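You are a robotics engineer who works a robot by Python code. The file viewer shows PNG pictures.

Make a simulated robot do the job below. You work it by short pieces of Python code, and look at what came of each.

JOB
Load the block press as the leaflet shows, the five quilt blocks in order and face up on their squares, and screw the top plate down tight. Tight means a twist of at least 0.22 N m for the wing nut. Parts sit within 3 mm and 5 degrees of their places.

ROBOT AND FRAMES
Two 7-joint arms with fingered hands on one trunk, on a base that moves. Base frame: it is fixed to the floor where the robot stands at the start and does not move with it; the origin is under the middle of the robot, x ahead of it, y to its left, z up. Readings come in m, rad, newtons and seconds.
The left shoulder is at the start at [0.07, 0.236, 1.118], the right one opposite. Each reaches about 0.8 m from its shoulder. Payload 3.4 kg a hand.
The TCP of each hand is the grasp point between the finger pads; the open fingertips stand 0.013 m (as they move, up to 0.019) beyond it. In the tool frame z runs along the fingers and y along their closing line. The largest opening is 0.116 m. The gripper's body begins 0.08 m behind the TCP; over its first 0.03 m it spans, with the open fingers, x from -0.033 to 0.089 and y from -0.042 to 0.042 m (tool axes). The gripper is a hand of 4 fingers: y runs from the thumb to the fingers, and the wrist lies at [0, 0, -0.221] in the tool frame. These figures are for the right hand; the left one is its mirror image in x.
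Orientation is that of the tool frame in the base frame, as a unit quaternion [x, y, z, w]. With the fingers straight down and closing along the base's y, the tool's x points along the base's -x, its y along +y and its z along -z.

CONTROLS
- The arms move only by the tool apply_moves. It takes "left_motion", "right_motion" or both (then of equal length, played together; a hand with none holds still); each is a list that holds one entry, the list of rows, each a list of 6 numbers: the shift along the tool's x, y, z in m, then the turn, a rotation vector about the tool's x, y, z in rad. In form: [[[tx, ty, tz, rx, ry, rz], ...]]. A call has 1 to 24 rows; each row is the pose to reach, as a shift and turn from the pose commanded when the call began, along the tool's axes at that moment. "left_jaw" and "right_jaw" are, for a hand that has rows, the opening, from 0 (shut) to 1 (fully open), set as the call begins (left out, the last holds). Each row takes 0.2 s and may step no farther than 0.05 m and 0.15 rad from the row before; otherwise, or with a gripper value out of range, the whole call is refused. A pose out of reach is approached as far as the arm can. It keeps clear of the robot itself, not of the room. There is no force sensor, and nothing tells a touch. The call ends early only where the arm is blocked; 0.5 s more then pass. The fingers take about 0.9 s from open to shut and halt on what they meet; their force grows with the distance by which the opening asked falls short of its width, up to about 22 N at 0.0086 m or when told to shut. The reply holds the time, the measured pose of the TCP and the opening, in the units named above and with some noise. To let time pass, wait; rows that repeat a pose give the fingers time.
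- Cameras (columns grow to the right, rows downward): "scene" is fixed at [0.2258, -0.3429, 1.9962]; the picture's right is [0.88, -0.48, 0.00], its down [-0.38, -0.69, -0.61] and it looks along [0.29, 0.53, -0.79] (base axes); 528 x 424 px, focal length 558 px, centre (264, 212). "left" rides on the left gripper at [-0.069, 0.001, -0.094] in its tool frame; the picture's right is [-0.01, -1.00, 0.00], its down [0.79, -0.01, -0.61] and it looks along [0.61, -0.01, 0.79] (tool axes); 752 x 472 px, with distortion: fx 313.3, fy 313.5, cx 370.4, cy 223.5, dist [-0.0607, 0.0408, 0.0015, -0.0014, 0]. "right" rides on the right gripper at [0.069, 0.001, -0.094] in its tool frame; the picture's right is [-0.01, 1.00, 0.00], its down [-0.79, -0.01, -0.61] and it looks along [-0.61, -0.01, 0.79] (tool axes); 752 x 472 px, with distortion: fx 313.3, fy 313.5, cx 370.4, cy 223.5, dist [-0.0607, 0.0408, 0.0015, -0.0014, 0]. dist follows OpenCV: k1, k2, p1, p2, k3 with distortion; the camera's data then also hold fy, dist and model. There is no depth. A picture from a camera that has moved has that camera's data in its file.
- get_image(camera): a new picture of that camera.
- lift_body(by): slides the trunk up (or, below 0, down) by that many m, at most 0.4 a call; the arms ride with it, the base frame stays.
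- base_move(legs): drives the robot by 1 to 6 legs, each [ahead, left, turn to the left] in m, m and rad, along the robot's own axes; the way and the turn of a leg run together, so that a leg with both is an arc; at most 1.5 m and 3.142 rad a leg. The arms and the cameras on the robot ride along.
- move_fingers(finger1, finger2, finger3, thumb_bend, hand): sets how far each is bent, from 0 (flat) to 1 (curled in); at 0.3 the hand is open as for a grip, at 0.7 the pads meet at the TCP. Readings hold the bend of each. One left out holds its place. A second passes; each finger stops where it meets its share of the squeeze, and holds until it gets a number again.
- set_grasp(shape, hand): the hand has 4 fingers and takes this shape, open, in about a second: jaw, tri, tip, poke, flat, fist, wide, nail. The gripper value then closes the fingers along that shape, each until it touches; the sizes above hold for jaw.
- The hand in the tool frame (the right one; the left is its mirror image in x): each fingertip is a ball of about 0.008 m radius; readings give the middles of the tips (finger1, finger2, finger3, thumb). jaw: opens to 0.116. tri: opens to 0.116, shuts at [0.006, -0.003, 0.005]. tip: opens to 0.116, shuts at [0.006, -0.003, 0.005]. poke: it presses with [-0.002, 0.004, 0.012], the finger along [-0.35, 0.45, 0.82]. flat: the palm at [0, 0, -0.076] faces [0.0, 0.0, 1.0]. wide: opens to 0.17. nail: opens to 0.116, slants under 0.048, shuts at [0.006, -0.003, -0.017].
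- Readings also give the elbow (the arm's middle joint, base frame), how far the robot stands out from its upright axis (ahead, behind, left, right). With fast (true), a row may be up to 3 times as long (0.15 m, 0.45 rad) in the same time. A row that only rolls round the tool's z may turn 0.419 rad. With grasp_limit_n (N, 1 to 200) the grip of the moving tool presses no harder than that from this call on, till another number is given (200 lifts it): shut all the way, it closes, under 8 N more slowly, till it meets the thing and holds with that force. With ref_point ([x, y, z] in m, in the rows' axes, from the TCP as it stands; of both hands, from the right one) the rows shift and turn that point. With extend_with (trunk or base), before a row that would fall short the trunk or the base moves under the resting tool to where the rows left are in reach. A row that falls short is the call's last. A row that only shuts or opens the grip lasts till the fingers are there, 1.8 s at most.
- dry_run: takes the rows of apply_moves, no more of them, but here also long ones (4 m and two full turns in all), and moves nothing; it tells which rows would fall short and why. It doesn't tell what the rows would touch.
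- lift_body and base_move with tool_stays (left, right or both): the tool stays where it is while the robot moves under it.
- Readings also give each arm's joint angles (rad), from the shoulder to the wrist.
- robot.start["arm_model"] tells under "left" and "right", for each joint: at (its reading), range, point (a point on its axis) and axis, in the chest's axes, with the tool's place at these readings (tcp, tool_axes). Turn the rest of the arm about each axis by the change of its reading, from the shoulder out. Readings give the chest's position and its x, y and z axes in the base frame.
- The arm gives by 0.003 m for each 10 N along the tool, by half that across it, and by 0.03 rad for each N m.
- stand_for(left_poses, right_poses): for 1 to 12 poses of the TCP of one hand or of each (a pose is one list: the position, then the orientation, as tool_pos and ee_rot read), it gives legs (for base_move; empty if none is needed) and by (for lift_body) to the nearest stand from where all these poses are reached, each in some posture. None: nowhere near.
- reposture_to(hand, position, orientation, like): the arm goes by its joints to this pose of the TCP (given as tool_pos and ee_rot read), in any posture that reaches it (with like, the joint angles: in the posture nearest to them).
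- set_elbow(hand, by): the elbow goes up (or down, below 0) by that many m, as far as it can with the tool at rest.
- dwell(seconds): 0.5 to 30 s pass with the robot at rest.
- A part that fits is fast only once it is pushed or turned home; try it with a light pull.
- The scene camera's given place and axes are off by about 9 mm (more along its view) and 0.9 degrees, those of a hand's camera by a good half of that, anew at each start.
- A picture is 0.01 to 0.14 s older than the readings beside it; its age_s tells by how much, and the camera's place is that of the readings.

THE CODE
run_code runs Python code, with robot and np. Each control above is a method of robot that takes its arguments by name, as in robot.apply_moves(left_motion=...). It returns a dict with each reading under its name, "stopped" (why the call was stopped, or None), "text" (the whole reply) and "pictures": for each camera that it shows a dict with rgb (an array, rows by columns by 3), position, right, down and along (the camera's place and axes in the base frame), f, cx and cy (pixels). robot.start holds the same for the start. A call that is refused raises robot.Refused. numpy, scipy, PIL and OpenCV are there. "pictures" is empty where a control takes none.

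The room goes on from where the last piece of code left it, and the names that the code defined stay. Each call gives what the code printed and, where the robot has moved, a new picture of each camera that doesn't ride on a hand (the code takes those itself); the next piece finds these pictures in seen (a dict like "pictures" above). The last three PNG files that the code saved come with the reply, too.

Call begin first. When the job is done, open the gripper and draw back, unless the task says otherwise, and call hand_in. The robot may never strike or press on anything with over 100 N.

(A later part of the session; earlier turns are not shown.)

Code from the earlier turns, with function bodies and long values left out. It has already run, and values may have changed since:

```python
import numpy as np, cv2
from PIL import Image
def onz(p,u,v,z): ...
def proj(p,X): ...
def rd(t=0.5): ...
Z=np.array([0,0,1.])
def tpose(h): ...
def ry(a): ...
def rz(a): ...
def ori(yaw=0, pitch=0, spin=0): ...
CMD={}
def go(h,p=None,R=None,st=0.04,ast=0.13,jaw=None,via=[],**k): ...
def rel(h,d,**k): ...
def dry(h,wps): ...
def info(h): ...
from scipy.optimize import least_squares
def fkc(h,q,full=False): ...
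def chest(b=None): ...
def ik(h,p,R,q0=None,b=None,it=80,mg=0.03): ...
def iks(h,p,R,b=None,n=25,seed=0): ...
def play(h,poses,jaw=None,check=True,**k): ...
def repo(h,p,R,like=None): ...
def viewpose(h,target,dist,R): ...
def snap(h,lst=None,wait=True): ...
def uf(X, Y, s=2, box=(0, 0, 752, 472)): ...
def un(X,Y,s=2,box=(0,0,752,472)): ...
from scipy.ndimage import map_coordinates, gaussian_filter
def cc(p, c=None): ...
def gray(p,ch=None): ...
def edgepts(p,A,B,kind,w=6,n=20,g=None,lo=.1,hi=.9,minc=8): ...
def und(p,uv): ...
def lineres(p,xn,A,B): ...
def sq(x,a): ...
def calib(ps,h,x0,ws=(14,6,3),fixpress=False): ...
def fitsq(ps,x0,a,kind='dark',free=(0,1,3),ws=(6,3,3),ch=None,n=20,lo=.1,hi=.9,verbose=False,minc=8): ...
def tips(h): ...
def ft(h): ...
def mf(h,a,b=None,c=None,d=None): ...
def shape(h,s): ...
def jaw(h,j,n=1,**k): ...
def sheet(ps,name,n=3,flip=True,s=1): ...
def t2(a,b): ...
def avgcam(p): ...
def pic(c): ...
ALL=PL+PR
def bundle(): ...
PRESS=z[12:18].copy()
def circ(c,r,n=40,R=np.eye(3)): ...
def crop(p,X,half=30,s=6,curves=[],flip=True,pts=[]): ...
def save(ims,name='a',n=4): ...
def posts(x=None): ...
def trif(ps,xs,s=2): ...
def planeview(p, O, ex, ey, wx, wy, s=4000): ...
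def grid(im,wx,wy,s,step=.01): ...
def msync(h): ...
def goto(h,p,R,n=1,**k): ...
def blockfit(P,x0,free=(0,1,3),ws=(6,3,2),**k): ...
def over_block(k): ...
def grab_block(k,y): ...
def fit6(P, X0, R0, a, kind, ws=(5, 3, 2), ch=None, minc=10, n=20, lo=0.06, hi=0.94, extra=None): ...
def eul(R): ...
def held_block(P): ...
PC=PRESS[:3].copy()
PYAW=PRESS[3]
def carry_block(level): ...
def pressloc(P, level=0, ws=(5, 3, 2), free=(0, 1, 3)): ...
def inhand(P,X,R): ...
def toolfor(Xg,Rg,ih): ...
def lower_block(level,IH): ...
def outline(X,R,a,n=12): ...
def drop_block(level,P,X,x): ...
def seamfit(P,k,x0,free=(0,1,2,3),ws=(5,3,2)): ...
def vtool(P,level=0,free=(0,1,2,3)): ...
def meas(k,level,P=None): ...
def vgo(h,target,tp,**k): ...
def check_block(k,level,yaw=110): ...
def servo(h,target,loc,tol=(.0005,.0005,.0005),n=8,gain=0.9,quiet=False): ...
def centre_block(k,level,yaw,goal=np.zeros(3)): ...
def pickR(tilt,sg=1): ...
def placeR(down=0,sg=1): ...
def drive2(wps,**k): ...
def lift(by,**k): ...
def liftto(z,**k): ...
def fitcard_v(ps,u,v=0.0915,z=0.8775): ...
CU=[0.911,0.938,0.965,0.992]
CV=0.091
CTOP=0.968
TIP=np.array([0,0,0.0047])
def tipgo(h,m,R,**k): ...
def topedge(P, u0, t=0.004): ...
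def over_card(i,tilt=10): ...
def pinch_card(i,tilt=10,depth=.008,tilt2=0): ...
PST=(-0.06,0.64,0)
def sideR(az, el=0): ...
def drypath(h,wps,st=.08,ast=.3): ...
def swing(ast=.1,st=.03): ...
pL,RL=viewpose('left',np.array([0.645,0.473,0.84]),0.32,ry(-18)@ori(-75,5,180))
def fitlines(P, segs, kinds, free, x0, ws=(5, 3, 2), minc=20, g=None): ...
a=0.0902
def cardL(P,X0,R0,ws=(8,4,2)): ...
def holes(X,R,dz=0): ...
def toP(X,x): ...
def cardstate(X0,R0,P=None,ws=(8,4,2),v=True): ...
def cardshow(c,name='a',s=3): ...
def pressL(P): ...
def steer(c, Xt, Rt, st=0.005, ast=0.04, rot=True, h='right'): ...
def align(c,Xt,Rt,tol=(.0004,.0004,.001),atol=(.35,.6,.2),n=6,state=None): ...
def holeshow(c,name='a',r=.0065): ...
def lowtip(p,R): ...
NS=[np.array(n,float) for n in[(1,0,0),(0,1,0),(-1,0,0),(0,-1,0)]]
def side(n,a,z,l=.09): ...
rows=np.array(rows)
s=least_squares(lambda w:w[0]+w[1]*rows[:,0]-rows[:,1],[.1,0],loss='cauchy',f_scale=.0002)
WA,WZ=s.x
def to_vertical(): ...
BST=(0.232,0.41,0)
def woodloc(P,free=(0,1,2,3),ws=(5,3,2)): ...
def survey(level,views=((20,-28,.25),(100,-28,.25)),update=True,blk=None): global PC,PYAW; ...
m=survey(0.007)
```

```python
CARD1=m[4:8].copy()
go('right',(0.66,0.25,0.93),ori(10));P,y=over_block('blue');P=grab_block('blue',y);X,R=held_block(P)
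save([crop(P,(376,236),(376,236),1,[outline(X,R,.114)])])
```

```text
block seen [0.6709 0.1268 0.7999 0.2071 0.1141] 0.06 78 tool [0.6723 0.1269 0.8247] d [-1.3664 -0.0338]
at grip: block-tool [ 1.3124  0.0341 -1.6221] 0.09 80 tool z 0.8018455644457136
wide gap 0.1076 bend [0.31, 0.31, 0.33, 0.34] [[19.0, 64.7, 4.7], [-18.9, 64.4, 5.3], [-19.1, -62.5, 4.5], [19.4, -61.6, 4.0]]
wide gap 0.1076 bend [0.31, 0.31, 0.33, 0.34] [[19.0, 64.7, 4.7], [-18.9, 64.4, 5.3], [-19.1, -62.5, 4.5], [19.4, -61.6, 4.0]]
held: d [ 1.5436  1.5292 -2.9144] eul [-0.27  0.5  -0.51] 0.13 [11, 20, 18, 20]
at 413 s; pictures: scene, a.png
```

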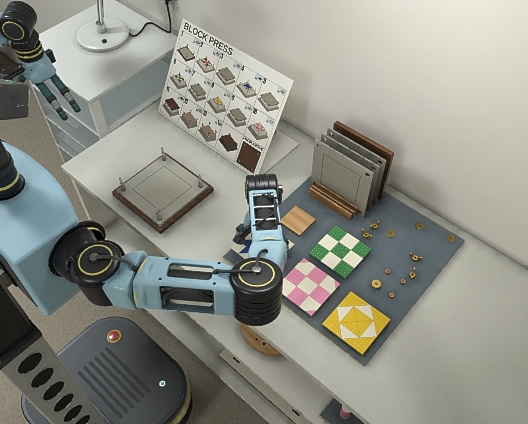

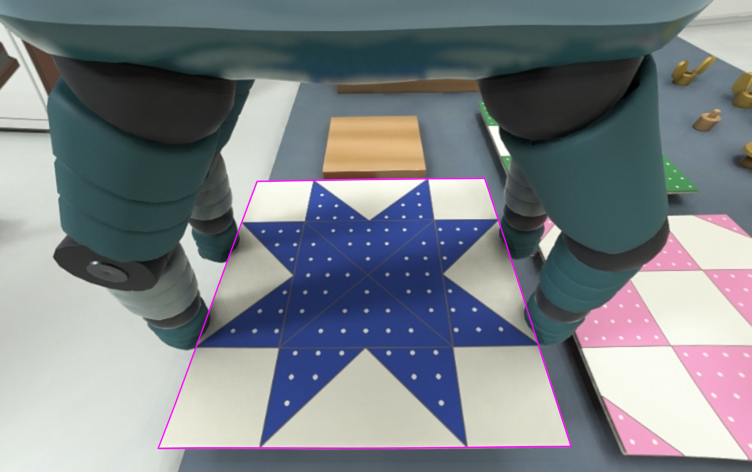

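```python
def pressloc(P,level=0,ws=(5,3,2),free=(0,1,3)):
    if level==0: return fitsq([P],np.r_[PC,PYAW],0.1804,kind='edge',free=free,ws=ws,n=30,lo=.05,hi=.95,minc=25)
    # top card: printed square and the side edges that stand against the wood
    cp=toP(cc(P)['position'],np.r_[PC,PYAW]);segs=[side(n,.05755,0,.054) for n in NS];kinds=['dark']*4
    for n in NS:
        if cp@n<0.085: segs.append(side(n,.09,0,.07));kinds.append('edge')
    return fitlines(P,segs,kinds,free,np.r_[PC+[0,0,level]+CARDOFF,PYAW],ws=ws,minc=10)
CARDOFF=np.r_[CARD1[:2],0]
def place_block(k,level,P0):
    X,R=held_block(P0);IH=inhand(P0,X,R)
    p=CMD['right'][0];go('right',(p[0],p[1],0.91),None,st=.02)
    go('right',(PC[0],PC[1],0.90),ori(PYAW),via=[((0.68,0.25,0.91),None)],st=.03);msync('right')
    p,R=toolfor(PC+CARDOFF/2+[0,0,level+0.020],rz(PYAW),IH);goto('right',p,R,st=.015)
    P=snap('right');tp,tR=P['tool'];y,e2,n2=seamfit(P,k,np.r_[tp+tR@IH[0],PYAW]);x,e,n=pressloc(P,level,ws=(4,2))
    print('card seen',x,e,n,'| block',y,e2,n2,'block-card',(y[:3]-x[:3])*1000,y[3]-x[3],'block-abs',(y[:3]-PC)*1000);info('right')
    save([crop(P,(376,236),(376,236),1.2,[outline(y[:3],rz(y[3]),.114),outline(x[:3],rz(x[3]),.18),outline(x[:3],rz(x[3]),.1151)])]);return P,y,x
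P,y,x=place_block('blue',0.0068,P)
```

```text
held: d [ 1.5436  1.5292 -2.9144] eul [-0.27  0.5  -0.51] 0.13 [11, 20, 18, 20]
card seen [ 0.6466  0.4724  0.807  -0.3861] 0.17 [0, 0, 0, 0, 28, 15, 0, 14] | block [ 0.645   0.4729  0.8282 -0.9358] 0.15 136 block-card [-1.5838  0.564  21.1528] -0.5496508643396867 block-abs [-0.5134  0.033  27.9528]
right pos [0.6448 0.4708 0.831 ] err [ 1.1599 -0.4265  1.1064] roterr [ 0.34 -0.09 -0.02] gap 0.1089 q [1.59, 0.037, -1.833, 1.471, 1.602, -1.293, -0.154] elb [0.567 0.18  1.129] chest 1.131
at 420 s; pictures: scene, a.png
```

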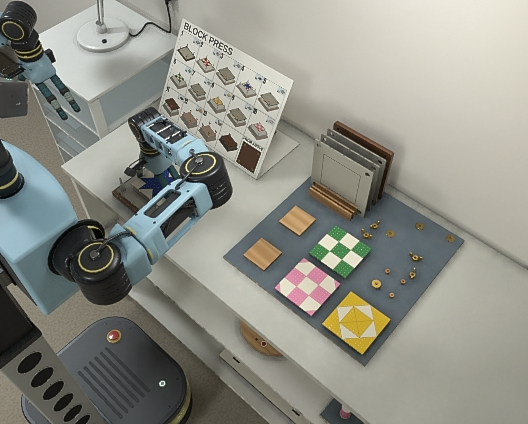

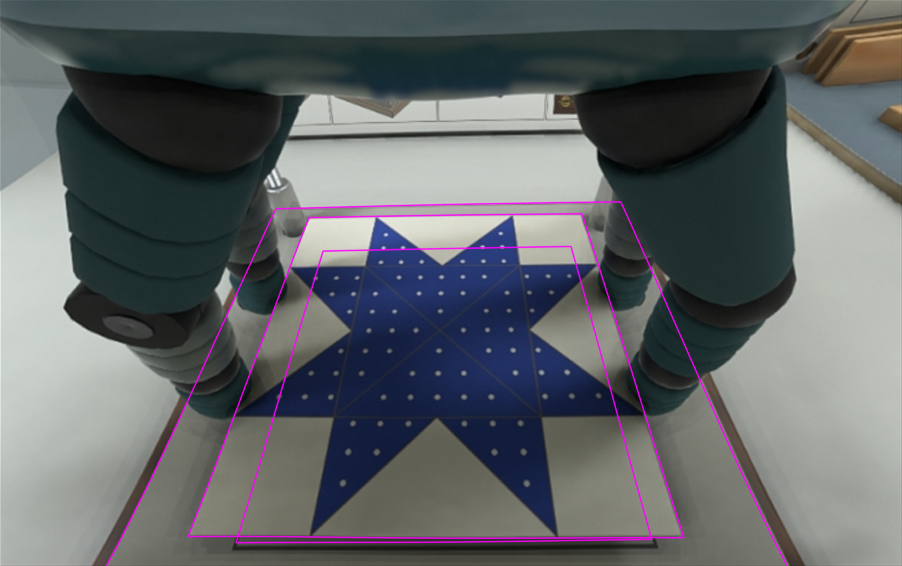

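```python
def edgepts(p,A,B,kind,w=6,n=20,g=None,lo=.1,hi=.9,minc=8):
    g=gray(p) if g is None else g
    ts=np.linspace(lo,hi,n);X=A+np.outer(ts,B-A);uv=proj(p,X);d=proj(p,X+1e-3*(B-A))-uv;d/=np.linalg.norm(d,axis=1)[:,None]
    nr=np.c_[-d[:,1],d[:,0]];out=[]
    for q,m,dd,x in zip(uv,nr,d,X):
        k=8
        if kind=='dark': k=int(max(8,round(4*0.0013*p['f']/((x-p['position'])@p['along']))))
        s=np.arange(-w-k/4,w+k/4+.01,.25)
        if not(w+3<q[0]<g.shape[1]-w-3 and w+3<q[1]<g.shape[0]-w-3): continue
        pr=np.mean([map_coordinates(g,[q[1]+s*m[1]+j*dd[1],q[0]+s*m[0]+j*dd[0]],order=1,mode='nearest') for j in(-1,0,1)],0)
        pr=gaussian_filter(pr,k/4)
        if kind=='dark': f=np.minimum(np.roll(pr,k),np.roll(pr,-k))-pr; f2=-pr+.5*(np.roll(pr,k)+np.roll(pr,-k))
        else:
            f=(np.roll(pr,-4)-np.roll(pr,4));f=np.abs(f) if kind=='edge' else f*kind;f2=f
        f[:k+1]=0;f[-k-1:]=0;i=int(np.argmax(f))
        if f[i]<minc: continue
        i=i-2+int(np.argmax(f2[i-2:i+3]))
        den=f2[i-1]-2*f2[i]+f2[i+1];o=0.5*(f2[i-1]-f2[i+1])/den if den<0 else 0
        out.append(q+m*(s[i]+.25*np.clip(o,-1,1)))
    return np.array(out).reshape(-1,2)
x,e,n=pressloc(P,0.0068,ws=(7,4,2),free=(0,1,2,3));print(x,e,n,'block-card',(y[:3]-x[:3])*1000)
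def drop_block(level,P,y,x):
    d=x[:3]-CARDOFF/2-y[:3];dz=x[2]+0.0140-P['tool'][0][2];print('move',d[:2]*1000,dz*1000)
    rel('right',(d[0],d[1],dz),st=.004,check=False)
    jaw('right',0.68,n=2);jaw('right',0.735,n=2);rd()
    rel('right',(0,0,0.07),st=.015);jaw('right',1,grasp_limit_n=200)
assert np.linalg.norm(y[:2]-x[:2])<.002 and abs(x[2]-.807)<.002
drop_block(0.0068,P,y,x);m=survey(0.0068,blk='blue',update=False)
```

```text
[ 0.6451  0.4723  0.8081 -0.4927] 0.12 [0, 0, 21, 0, 27, 13, 0, 14] block-card [-0.0605  0.6673 20.0932]
move [ 0.3778 -0.5041] -9.002709416988107
press [ 0.6453  0.4733  0.8005 -0.6113] 0.09 [36, 35, 12, 34] | top [0.6  0.34 9.67] -0.18 0.04 136
press [ 0.646   0.4745  0.8005 -0.4703] 0.11 [37, 35, 35, 37] | top [0.47 0.24 9.64] -0.19 0.03 136
at 431 s; pictures: scene, a.png
```

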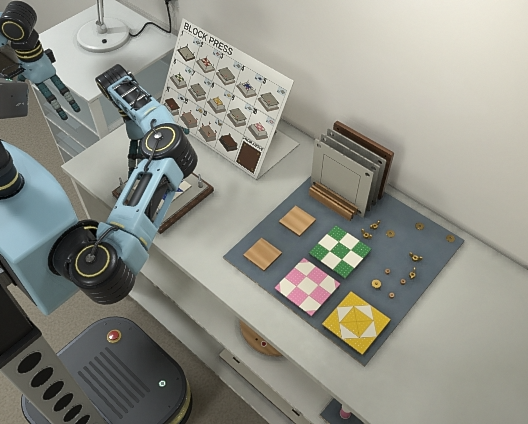

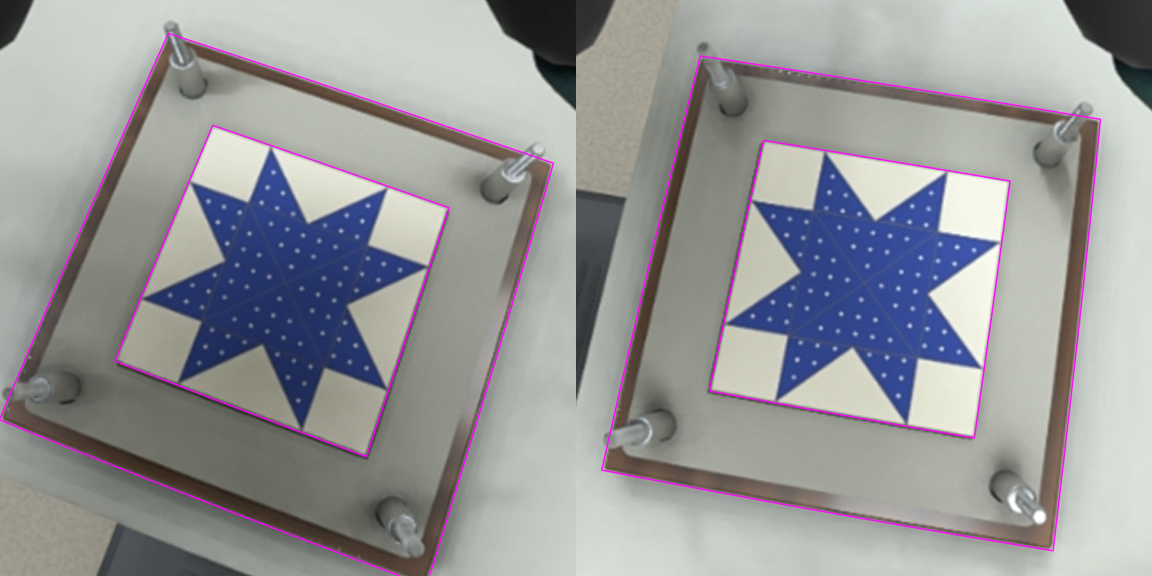

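```python
def to_rack(hd=50):
    p=CMD['right'][0];go('right',(p[0],p[1]-.03,0.99),None);go('right',(0.62,0.14,1.02),ori(40));shape('right','jaw');liftto(1.22)
    drive2([(0.185,0.22,hd)]);go('right',(0.82,0.10,1.07),pickR(10),via=[((0.74,0.22,1.09),ori(90))]);info('right')
to_rack();P=over_card(1);save([crop(P,(376,240),(150,150),2)])
```

```text
chest 1.2171
base [ 0.184  0.218 49.901]
right pos [0.8226 0.0991 1.0706] err [ 2.6134 -0.8722  0.6   ] roterr [0.19 0.32 0.05] gap 0.1159 q [2.142, 1.943, -1.749, 1.911, 1.367, -1.855, -2.342] elb [ 0.576 -0.093  1.171] chest 1.216
edge [0.9376 0.9416] tips mid [0.9355 0.0902 0.9828]
jaw gap 0.0106 bend [0.67, 0.67, 0.67, 0.66] [[18.8, 12.6, 4.5], [-19.4, 13.2, 4.9], [-18.8, -12.1, 5.6], [17.6, -12.9, 5.0]]
right pos [0.9357 0.0898 0.987 ] err [ 0.0523 -1.2266 -1.6286] roterr [ 0.12 -0.16 -0.12] gap 0.0106 q [1.953, 1.672, -1.934, 1.37, 1.435, -1.428, -2.56] elb [ 0.624 -0.055  1.207] chest 1.216
at 448 s; pictures: scene, a.png
```

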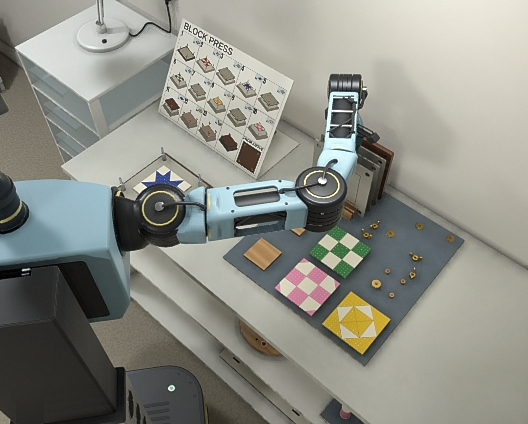

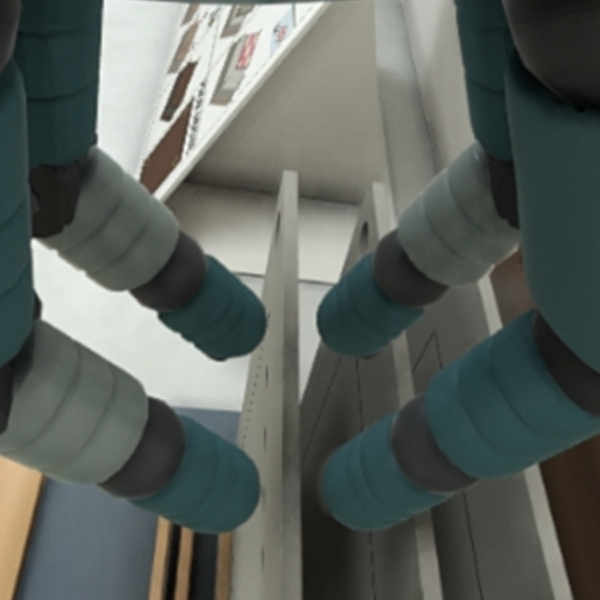

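```python
def pinch_card(i,tilt=10,depth=.007,tilt2=0):
    R=pickR(tilt);msync('right');goto('right',np.array([CU[i]-.001,CV,CTOP-depth])-R@TIP,R,st=.005);P=snap('right');tp,tR=P['tool'];print('tips mid',tp+tR@TIP)
    jaw('right',0.0,n=3,grasp_limit_n=200);rd();ft('right')
    tipgo('right',(CU[i]-.0005,CV,CTOP-depth+.012),R,st=.003);tipgo('right',(CU[i],CV,CTOP-depth+.02),pickR(tilt2),ast=.03)
    rel('right',(0,0,.045),st=.008);rel('right',(-.05,0,.01),st=.015)
    P2=snap('right');ft('right');info('right');save([crop(P,(376,240),(150,150),1.5),crop(P2,(376,240),(150,150),1.5)])
pinch_card(1)
```

```text
tips mid [0.9366 0.0913 0.9605]
jaw gap 0.0011 bend [0.71, 0.71, 0.71, 0.72] [[19.2, 7.1, 3.8], [-18.7, 6.9, 5.0], [-18.6, -6.5, 3.6], [18.2, -6.9, 4.7]]
jaw gap 0.0018 bend [0.71, 0.71, 0.71, 0.73] [[19.2, 7.1, 3.8], [-18.7, 6.9, 5.0], [-19.2, -5.9, 4.0], [17.5, -7.9, 2.8]]
right pos [0.8888 0.0928 1.0421] err [0.8413 1.7946 1.4   ] roterr [-0.17  0.44  0.11] gap 0.0018 q [1.963, 1.676, -1.782, 1.403, 1.504, -1.747, -2.545] elb [ 0.623 -0.051  1.214] chest 1.22
at 460 s; pictures: scene, a.png
```

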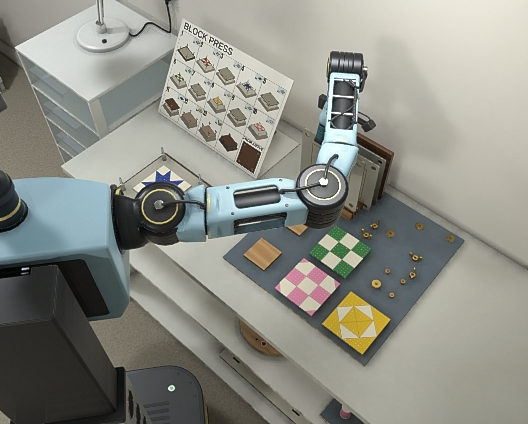

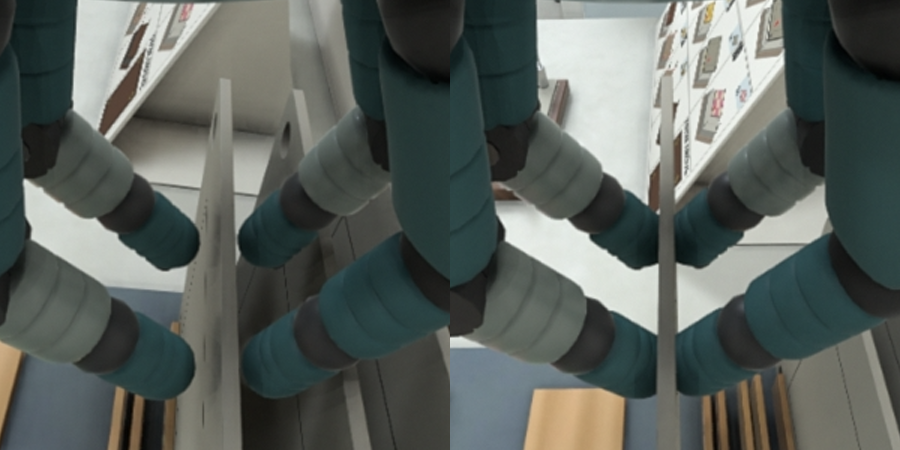

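```python
def to_press(zc=1.07):
    go('right',(0.64,0.30,1.09),ori(50),via=[((0.76,0.12,zc),pickR(0))],st=.03)
    drive2([(-0.06,0.35,0),PST]);info('right')
def swing2():
    go('right',(0.42,0.40,1.06),sideR(0,90),st=.03,ast=.12);info('right')
    go('right',(0.555,0.473,0.92),placeR(0),via=[((0.52,0.45,1.02),sideR(0,45))],st=.025,ast=.09);info('right')
def left_watch():
    go('left',pL,RL,via=[((0.45,0.78,1.08),ori(-40,5,180))]);info('left')
to_press();swing2();left_watch()
PSEG=[((-.085,a,0),(.085,a,0)),((-a,.086,0),(-a,-.0,0)),((WA,.096,WZ),(WA,.06,WZ))]
def cardguess(droop=6.5,depth=.007):
    tp,tR=tpose('right');R0=tR@np.c_[[0,0,1],[1,0,0],[0,1,0]]@ry(droop);return tp+tR@TIP+R0@[.09-depth,0,.002],R0
c=cardstate(*cardguess(),ws=(12,8,4,2));cardshow(c)
```

```text
base [-0.064  0.646  2.002]
right pos [0.2965 0.3623 1.0903] err [0. 0. 0.] roterr [0. 0. 0.] gap 0.0012 q [1.773, 1.403, -1.449, 2.243, 1.803, -1.798, -0.702] elb [0.091 0.153 1.238] chest 1.221
right pos [0.4199 0.4029 1.0619] err [-0.084   2.8767  1.9   ] roterr [-0.23  0.12 -0.05] gap 0.0009 q [1.698, 0.993, -1.532, 1.761, 1.667, -1.702, 0.81] elb [0.187 0.206 1.242] chest 1.218
right pos [0.5532 0.4743 0.921 ] err [-1.8173  1.3044  1.    ] roterr [-0.   -0.    0.24] gap 0.0011 q [1.014, 0.719, -1.822, 1.607, -0.763, -1.208, 2.18] elb [0.203 0.261 1.097] chest 1.22
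left pos [0.5672 0.6093 0.9686] err [ 1.446   0.9064 -1.0019] roterr [0.19 0.24 0.11] gap 0.1693 q [1.447, -0.133, -1.478, 0.724, 1.213, -1.262, -2.042] elb [0.262 0.834 1.189] chest 1.22
press [ 1.9 -0.  -1.2] -0.55 0.06 | card [ -5.8  -2.6 117. ] [-0.98  4.59  0.17] 0.05 [24, 24, 24, 24] 
   holes(mid) bl,fl,fr,br [[-6.5, -2.4, 107.7], [-6.0, -2.8, 119.7], [-5.4, -2.8, 122.3], [-5.9, -2.3, 110.3]]
at 481 s; pictures: scene, a.png
```

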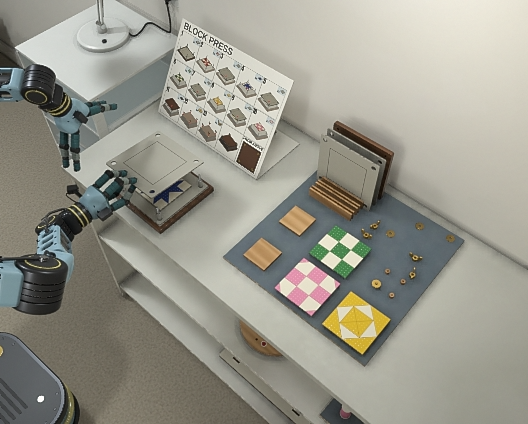

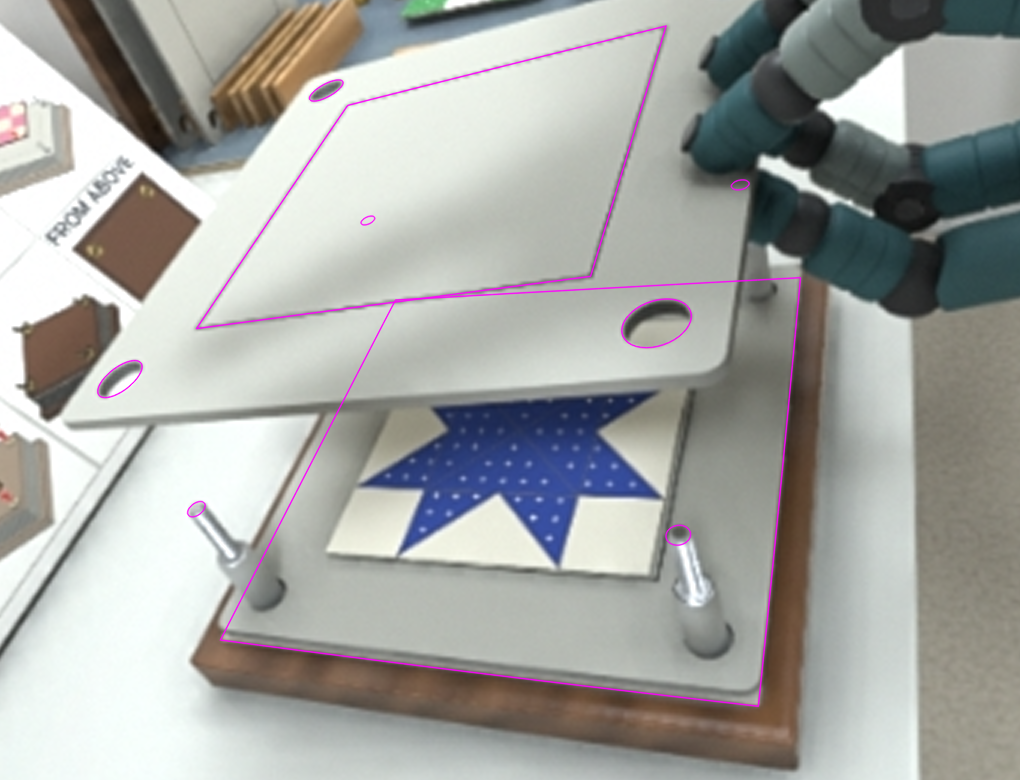

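```python
def brief(c): print('   press',((c['x'][:3]-PC)*1000).round(1),'card',(c['Xr']*1000).round(1),eul(c['Rr']),'holes z',(c['D'][:,2]*1000).round(1))
def qstate(X,R): c=cardstate(X,R,v=False);brief(c);return c
def thread_card(c,tilt,zs):
    c=align(c,(0.0002,0,0.073),ry(tilt),tol=(.001,.001,.002),state=qstate)
    X,R=steer(c,(0.0002,0,0.046),ry(tilt),rot=False);c=qstate(X,R)
    c=align(c,(0.0001,0,0.044),ry(tilt),state=qstate)
    for zt in zs:
        X,R=steer(c,(-0.0001,0,zt),ry(tilt),rot=False,st=.003);c=qstate(X,R)
        if eul(c['Rr'])[1]<tilt-1.5 or abs(eul(c['Rr'])[0])>1: print('catch?');break
    return c
c=thread_card(c,5.0,(0.038,0.033,0.030));holeshow(c);ft('right')
```

```text
press [ 1.9 -0.  -1.1] card [ 1.  1. 74.] [ 0.04  4.79 -0.28] holes z [65.8 78.3 78.2 65.6]
   press [ 1.9 -0.1 -1.2] card [-0.4 -0.  72.2] [0.2  5.44 0.12] holes z [63.3 77.5 77.  62.8]
   press [ 1.8 -0.1 -1.4] card [ 0.3  0.2 46.3] [0.27 5.55 0.21] holes z [37.4 51.9 51.2 36.7]
   press [ 1.9 -0.1 -1.3] card [-0.2 -0.4 43.4] [ 0.01  5.51 -0.3 ] holes z [34.2 48.7 48.6 34.2]
   press [ 1.8 -0.1 -1.4] card [ 0.4  0.4 44.1] [0.02 5.03 0.21] holes z [35.5 48.7 48.6 35.5]
   press [ 1.9 -0.1 -1.4] card [ 0.4  0.4 44.1] [0.02 5.03 0.21] holes z [35.5 48.7 48.6 35.4]
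   press [ 1.9 -0.1 -1.3] card [-0.5 -0.8 44.2] [ 0.01  4.47 -0.35] holes z [36.4 48.1 48.1 36.4]
   press [ 1.8 -0.1 -1.3] card [ 0.4  1.2 43.9] [-0.06  5.09  0.23] holes z [35.2 48.5 48.7 35.3]
   press [ 1.9 -0.1 -1.4] card [-0.1 -0.3 43.4] [ 0.06  5.33 -0.23] holes z [34.6 48.5 48.3 34.4]
   press [ 1.9 -0.2 -1.5] card [ 0.1 -0.1 37.6] [ 0.02  5.22 -0.3 ] holes z [28.8 42.5 42.4 28.8]
   press [ 1.9 -0.2 -1.4] card [ 0.3  0.8 33.5] [ 0.01  4.96 -0.22] holes z [25. 38. 38. 25.]
   press [ 1.9 -0.1 -1.3] card [ 0.1 -0.3 29.4] [ 0.07  5.33 -0.24] holes z [20.6 34.5 34.3 20.4]
jaw gap 0.0017 bend [0.71, 0.71, 0.71, 0.72] [[19.7, 5.2, 3.9], [-18.7, 6.9, 5.0], [-18.6, -6.0, 3.2], [19.5, -7.2, 4.2]]
at 498 s; pictures: scene, a.png
```

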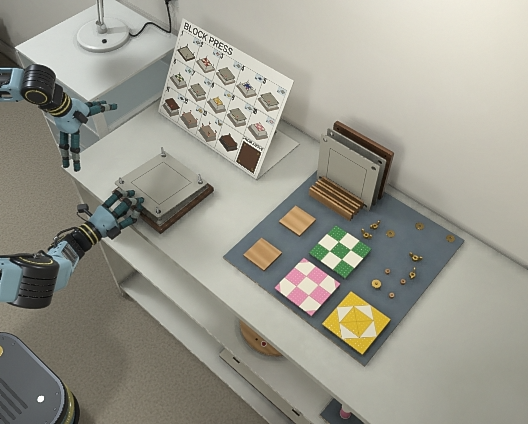

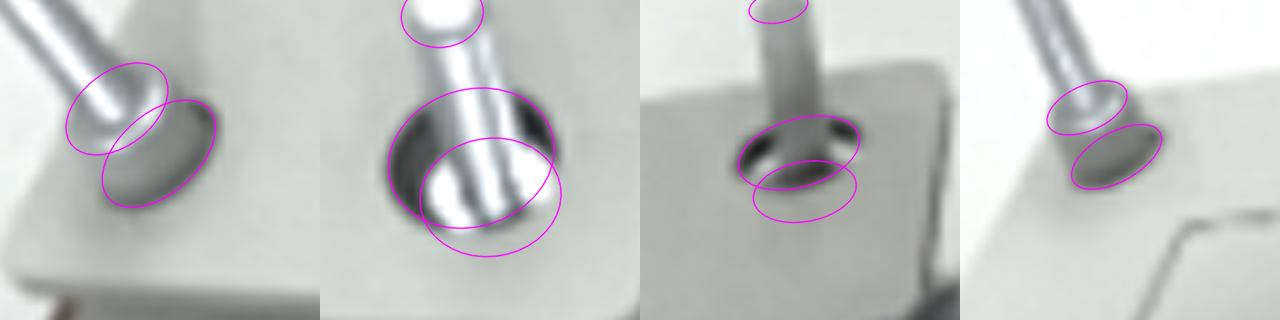

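```python
X,R=steer(c,(-0.0001,0,0.0265),ry(5.3),rot=False,st=.002);c=qstate(X,R);ft('right');info('right')
holeshow(c);PRt=pic('right');save([crop(PRt,(430,240),(150,150),2.2)],'b')
```

```text
press [ 1.9 -0.2 -1.5] card [-0.5  0.2 27.4] [ 0.12  5.34 -0.06] holes z [18.5 32.5 32.2 18.2]
jaw gap 0.0017 bend [0.71, 0.71, 0.71, 0.72] [[19.7, 5.2, 3.9], [-18.7, 6.9, 5.0], [-18.6, -6.0, 3.2], [19.5, -7.2, 4.2]]
right pos [0.5597 0.476  0.8332] err [0.0154 2.4476 2.8145] roterr [-0.01  0.13  0.12] gap 0.0017 q [0.874, 0.501, -1.862, 1.196, -0.873, -1.187, 2.414] elb [0.201 0.314 1.053] chest 1.22
at 499 s; pictures: scene, a.png, b.png
```

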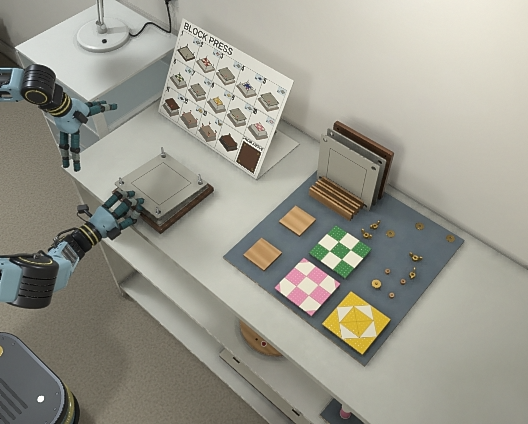

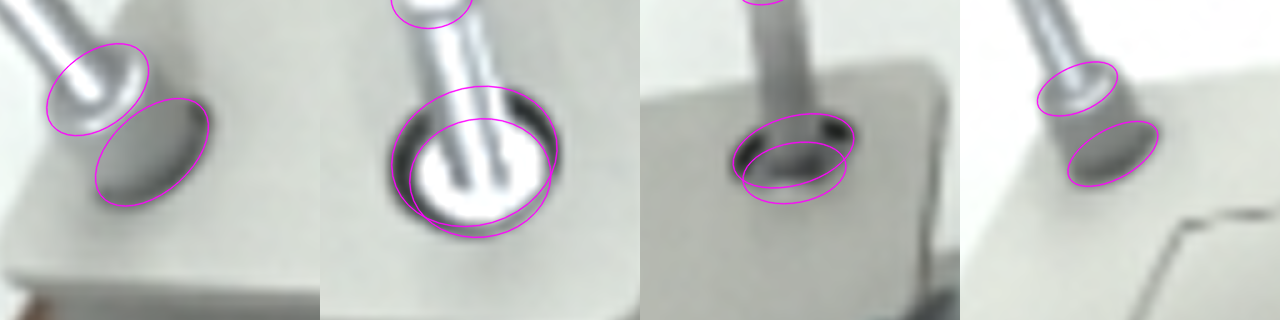

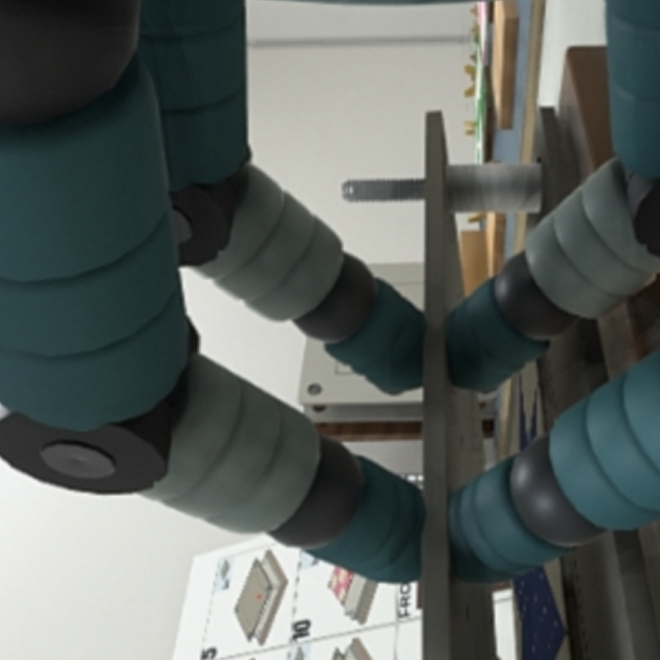

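```python
X,R=steer(c,(-0.0002,0,0.0250),ry(5.3),rot=False,st=.002);c=qstate(X,R);ft('right')
assert c['D'][1:3,2].max()<0.0318
jaw('right',0.055);c=cardstate(c['X']-[0,0,.003],c['R'],ws=(10,6,3,2),v=False);brief(c)
rel('right',(-.03,0,.001),st=.005)
def bestcard(cands,P=None):
    P=P or snap('left');o=[cardstate(X,R,P,ws=(10,6,3,2),v=False) for X,R in cands]
    sc=[]
    for k in o:
        X,R,e,n=cardL(P,k['X'],k['R'],ws=(1.5,));sc.append(sum(n)-50*e)
    c=o[int(np.argmax(sc))];brief(c);return c
c=bestcard([(c['X'],c['R']),(PC+[0,0,.0135],rz(PYAW))]);cardshow(c,s=2.4)
```

```text
press [ 1.4  0.1 -1.3] card [-0.5 -0.1 25.8] [0.22 5.15 0.01] holes z [17.3 30.8 30.2 16.8]
jaw gap 0.0017 bend [0.71, 0.71, 0.71, 0.72] [[18.9, 7.2, 3.7], [-18.7, 6.9, 5.0], [-18.6, -6.0, 3.2], [19.5, -7.2, 4.2]]
   press [ 0.9 -0.2 -0.7] card [-0.2  0.1 23.8] [0.17 7.49 0.03] holes z [12.3 31.8 31.4 11.8]
   press [2.1 1.5 1.3] card [-2.  -1.4 11.5] [ 0.06  0.01 -0.08] holes z [9.6 9.6 9.5 9.4]
at 504 s; pictures: scene, a.png
```

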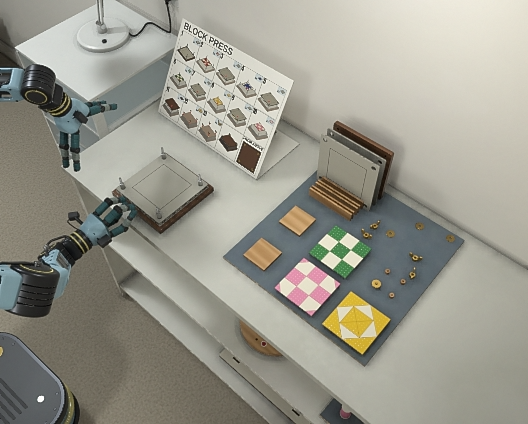

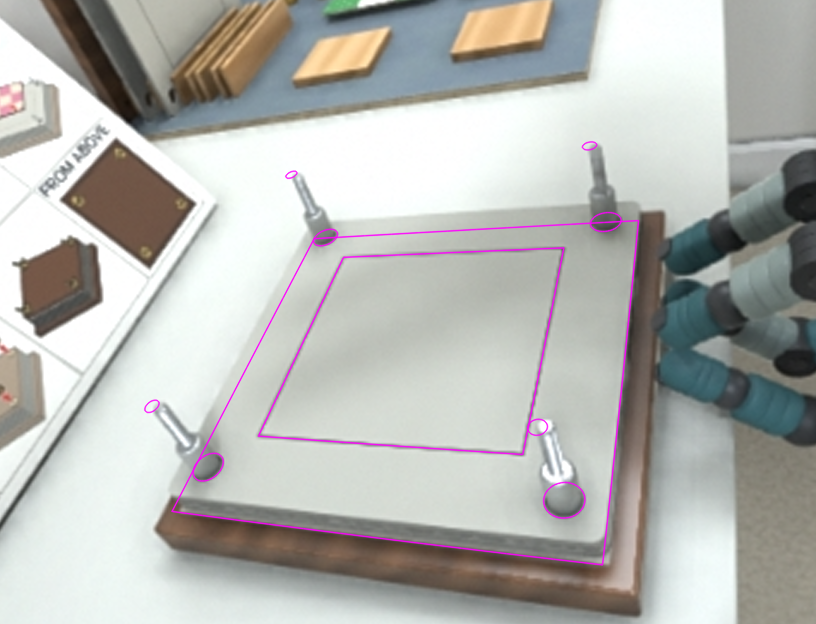

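```python
def to_blocks():
    go('left',(0.26,0.93,1.15),ori(0,0,180),via=[((0.50,0.72,1.05),None),((0.36,0.85,1.10),ori(-20,0,180))])
    rel('right',(0,0,.07),st=.02)
    go('right',(0.36,0.36,1.12),ori(0),via=[((0.50,0.45,1.0),sideR(0,50)),((0.44,0.42,1.05),sideR(0,90))]);info('right')
    drive2([(-0.05,0.41,0),(0.238,0.41,0)]);liftto(1.13);shape('right','wide')
to_blocks();m=survey(0.0137);CARDOFF=np.r_[m[4:6],0];LEV=m[6];CARD2=m[4:8].copy();Image.open('a.png').save('b.png')
go('right',(0.68,0.22,0.94),ori(10));P,y=over_block('green');P=grab_block('green',y);X,R=held_block(P)
save([crop(P,(376,236),(376,236),1,[outline(X,R,.114)])])
```

```text
right pos [0.3606 0.3584 1.1209] err [ 0.619  -1.6264  0.9   ] roterr [-0.02 -0.11  0.15] gap 0.0057 q [1.731, 1.216, -1.37, 1.955, 1.756, -1.869, -0.766] elb [0.137 0.167 1.251] chest 1.224
base [ 0.241  0.411 -0.519]
chest 1.1329
press [ 0.6458  0.4731  0.8004 -0.4751] 0.05 [35, 33, 37, 33] | top [-0.05 -0.18 13.71] -0.08 0.05 80
press [ 0.6456  0.4741  0.8    -0.4939] 0.09 [37, 32, 37, 37] | top [ 0.06 -0.33 13.69] -0.09 0.07 80
block seen [ 0.8064 -0.0177  0.7989  0.1182  0.1141] 0.56 51 tool [ 0.8054 -0.0175  0.824 ] d [ 1.0143 -0.1959]
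at grip: block-tool [ 2.6078 -1.8245 -3.8852] 0.3 54 tool z 0.8032818315370113
wide gap 0.1091 bend [0.32, 0.32, 0.32, 0.33] [[18.9, 62.6, 4.4], [-19.5, 62.9, 5.1], [-19.7, -63.0, 4.9], [19.6, -61.9, 5.0]]
wide gap 0.1091 bend [0.32, 0.32, 0.32, 0.33] [[18.9, 62.6, 4.4], [-19.5, 62.9, 5.1], [-19.7, -63.0, 4.9], [19.6, -61.9, 5.0]]
held: d [ 3.6554  0.1755 -5.091 ] eul [ 0.04  0.18 -0.63] 0.15 [12, 18, 13, 14]
at 544 s; pictures: scene, b.png, a.png
```

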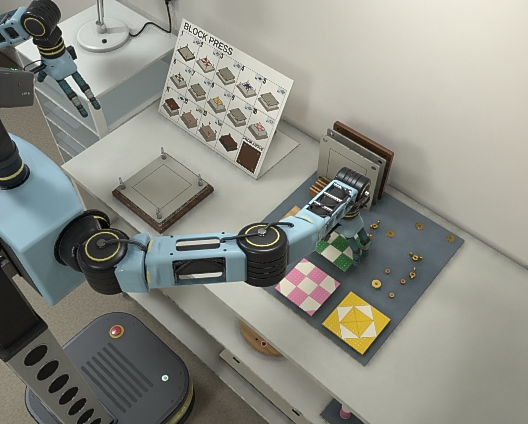

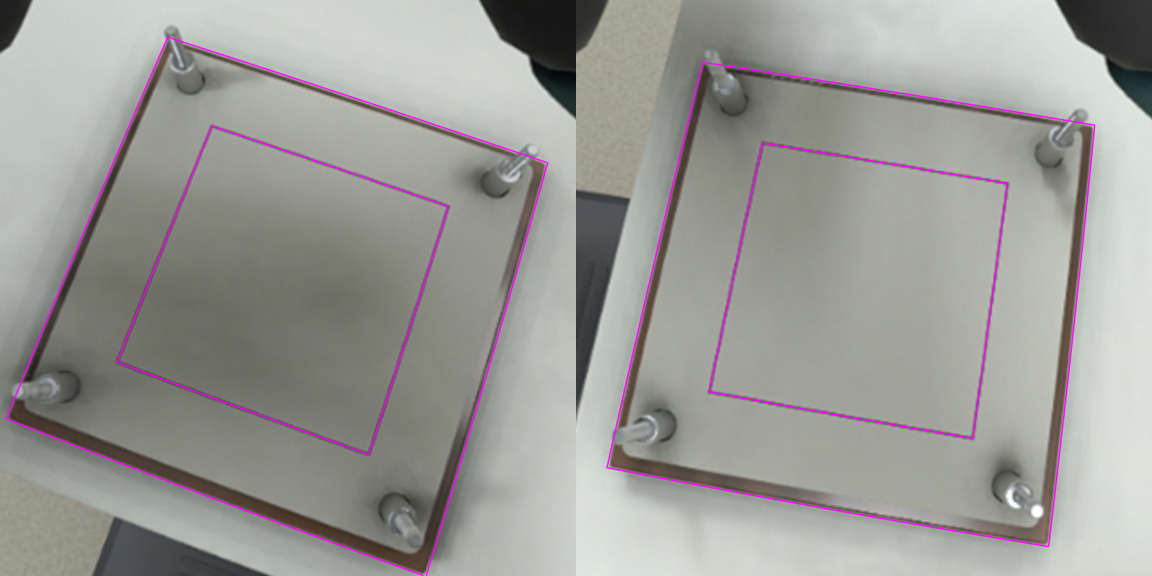

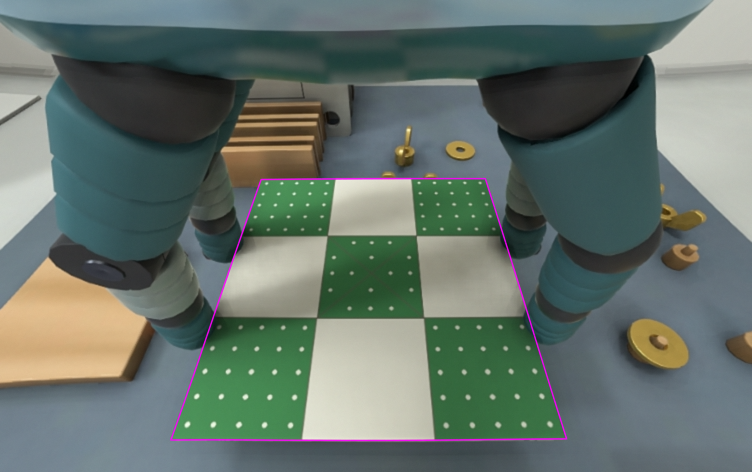

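```python
_pl=pressloc
def pressloc(P,level=0,ws=(7,4,2),free=(0,1,2,3)): return _pl(P,level,(7,4,2),(0,1,2,3))
P,y,x=place_block('green',LEV,P)
```

```text
held: d [ 3.6554  0.1755 -5.091 ] eul [ 0.04  0.18 -0.63] 0.15 [12, 18, 13, 14]
card seen [ 0.6457  0.4728  0.8136 -0.5968] 0.07 [0, 0, 21, 0, 27, 13, 0, 9] | block [ 0.6466  0.4735  0.8319 -0.5498] 0.31 111 block-card [ 0.8731  0.703  18.2949] 0.047003381084841145 block-abs [ 0.8595 -0.1295 31.6603]
right pos [0.6432 0.4728 0.8379] err [ 1.1398 -0.4534 -1.079 ] roterr [-0.2   0.11  0.36] gap 0.1104 q [1.646, 0.045, -1.88, 1.543, 1.658, -1.274, -0.112] elb [0.583 0.186 1.148] chest 1.137
at 553 s; pictures: scene, a.png
```

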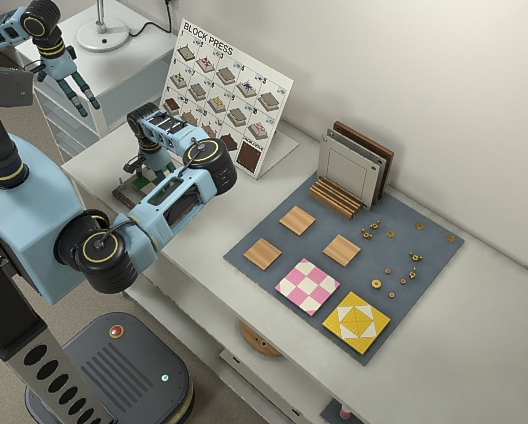

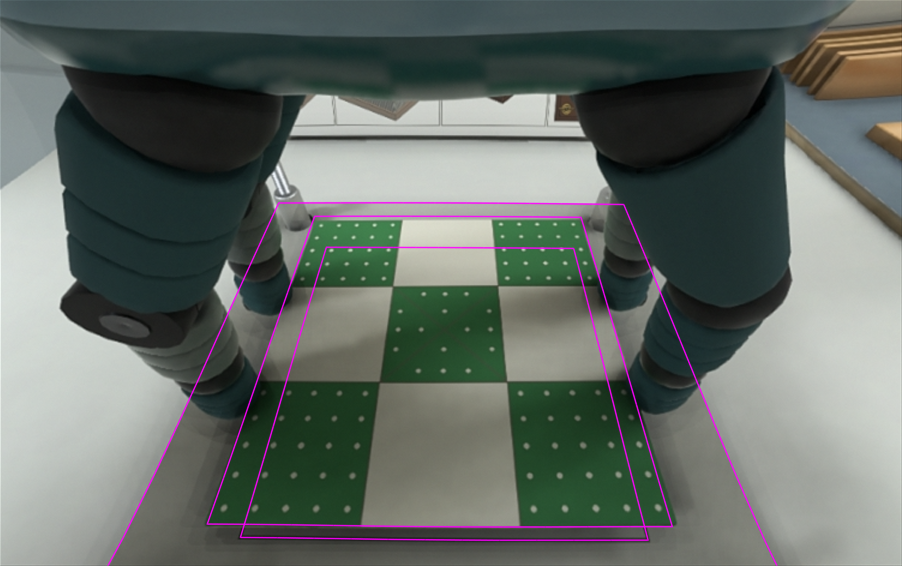

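```python
drop_block(LEV,P,y,x);m=survey(LEV,blk='green',update=False);BLKOFF=m[4:8].copy()
```

```text
move [-0.8745 -0.577 ] -11.195896751721058
press [ 0.6463  0.4719  0.8003 -0.5615] 0.06 [36, 35, 34, 32] | top [-1.43 -0.32 16.8 ] 0.28 0.1 112
press [ 0.646   0.4743  0.7996 -0.5558] 0.1 [37, 34, 36, 37] | top [-1.28 -0.46 16.65] 0.26 0.12 112
at 564 s; pictures: scene, a.png
```

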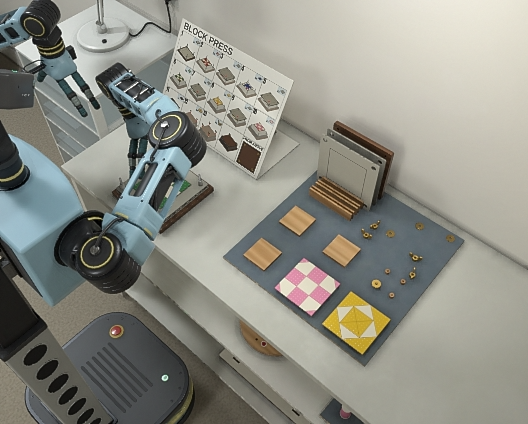

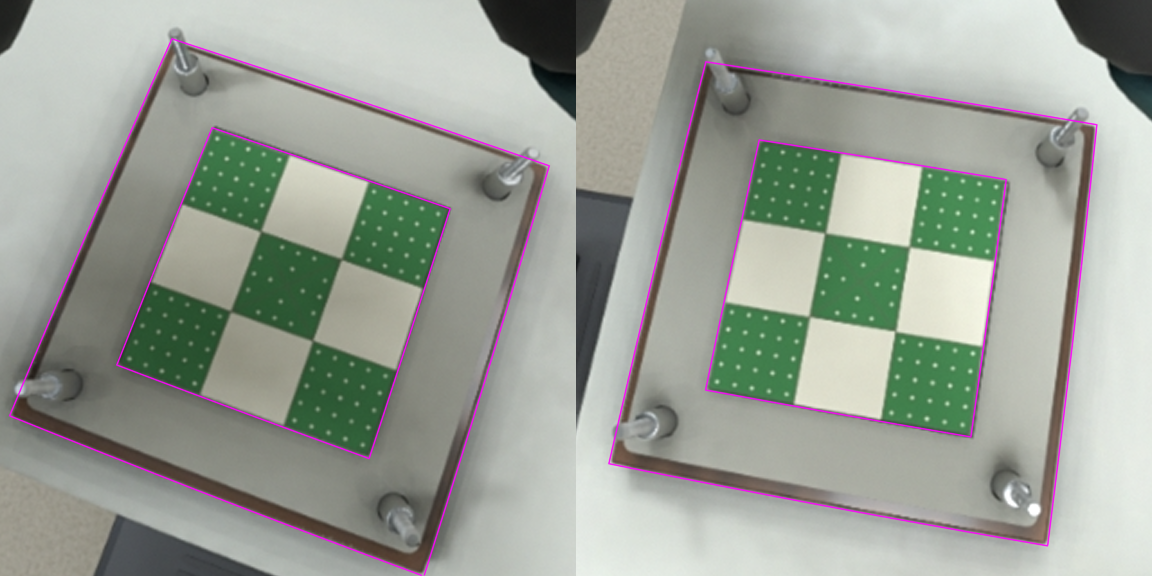

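```python
centre_block('green',LEV,90);jaw('right',1);m=survey(LEV,views=((100,-28,.25),(20,-28,.25)),blk='green',update=False);BLKOFF=m[4:8].copy()
```

```text
servo 6 [-0.16 -0.68 -0.26]
tool-press [ 0.16  0.68 13.66] 0.13 [16, 5, 0, 21, 11, 28, 12, 0] block [-1.33 -0.04] 0.34 0.23 112 tipz 0.0019
tool-press [ 0.11  0.67 13.66] 0.16 [4, 3, 1, 21, 10, 28, 16, 0] block [ 0.21 -0.09] 0.3 0.2 112 tipz 0.0054
wide gap 0.1144 bend [0.3, 0.3, 0.31, 0.31] [[19.2, 65.0, 5.4], [-19.2, 64.7, 5.4], [-18.9, -64.8, 5.7], [19.1, -64.7, 5.3]]
press [ 0.6453  0.4735  0.7999 -0.5029] 0.08 [37, 32, 34, 37] | top [ 0.3  -0.47 16.7 ] 0.29 0.11 112
press [ 0.6461  0.4733  0.7999 -0.5214] 0.05 [35, 34, 30, 36] | top [ 0.07 -0.37 16.7 ] 0.32 0.09 112
at 584 s; pictures: scene, a.png
```

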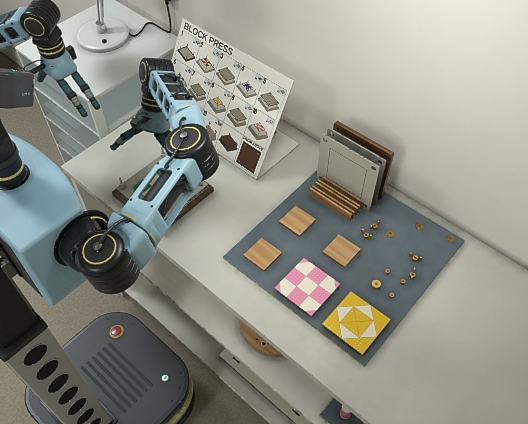

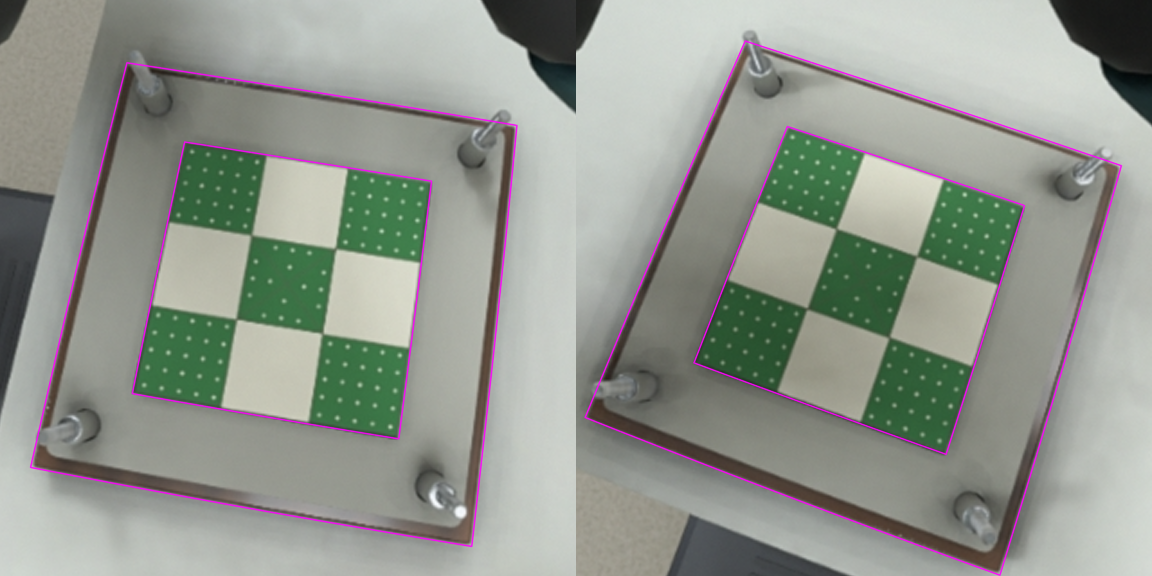

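```python
to_rack(52);P=over_card(2);print(dry('right',[((CU[2],CV,0.985),pickR(0)),((CU[2],CV,1.03),pickR(0))]).split('\n')[0]);save([crop(P,(376,240),(150,150),1.5)])
```

```text
chest 1.219
base [ 0.183  0.217 53.74 ]
right pos [0.8188 0.1015 1.0669] err [-1.2135  1.4784 -3.1   ] roterr [ 0.01  0.2  -0.06] gap 0.1156 q [1.843, 2.049, -1.534, 1.955, 1.429, -1.758, -2.334] elb [ 0.563 -0.094  1.194] chest 1.221
edge [0.9655 0.9694] tips mid [0.9635 0.0909 0.9837]
jaw gap 0.0107 bend [0.66, 0.66, 0.66, 0.66] [[19.5, 14.1, 5.0], [-18.4, 12.4, 5.7], [-18.9, -14.7, 5.3], [19.1, -13.6, 5.1]]
right pos [0.9632 0.0906 0.9888] err [ 0.503  -0.3632  0.1714] roterr [ 0.17  0.16 -0.11] gap 0.0107 q [1.67, 1.656, -1.703, 1.199, 1.497, -1.382, -2.651] elb [ 0.64  -0.028  1.216] chest 1.22
every row is in reach
at 601 s; pictures: scene, a.png
```

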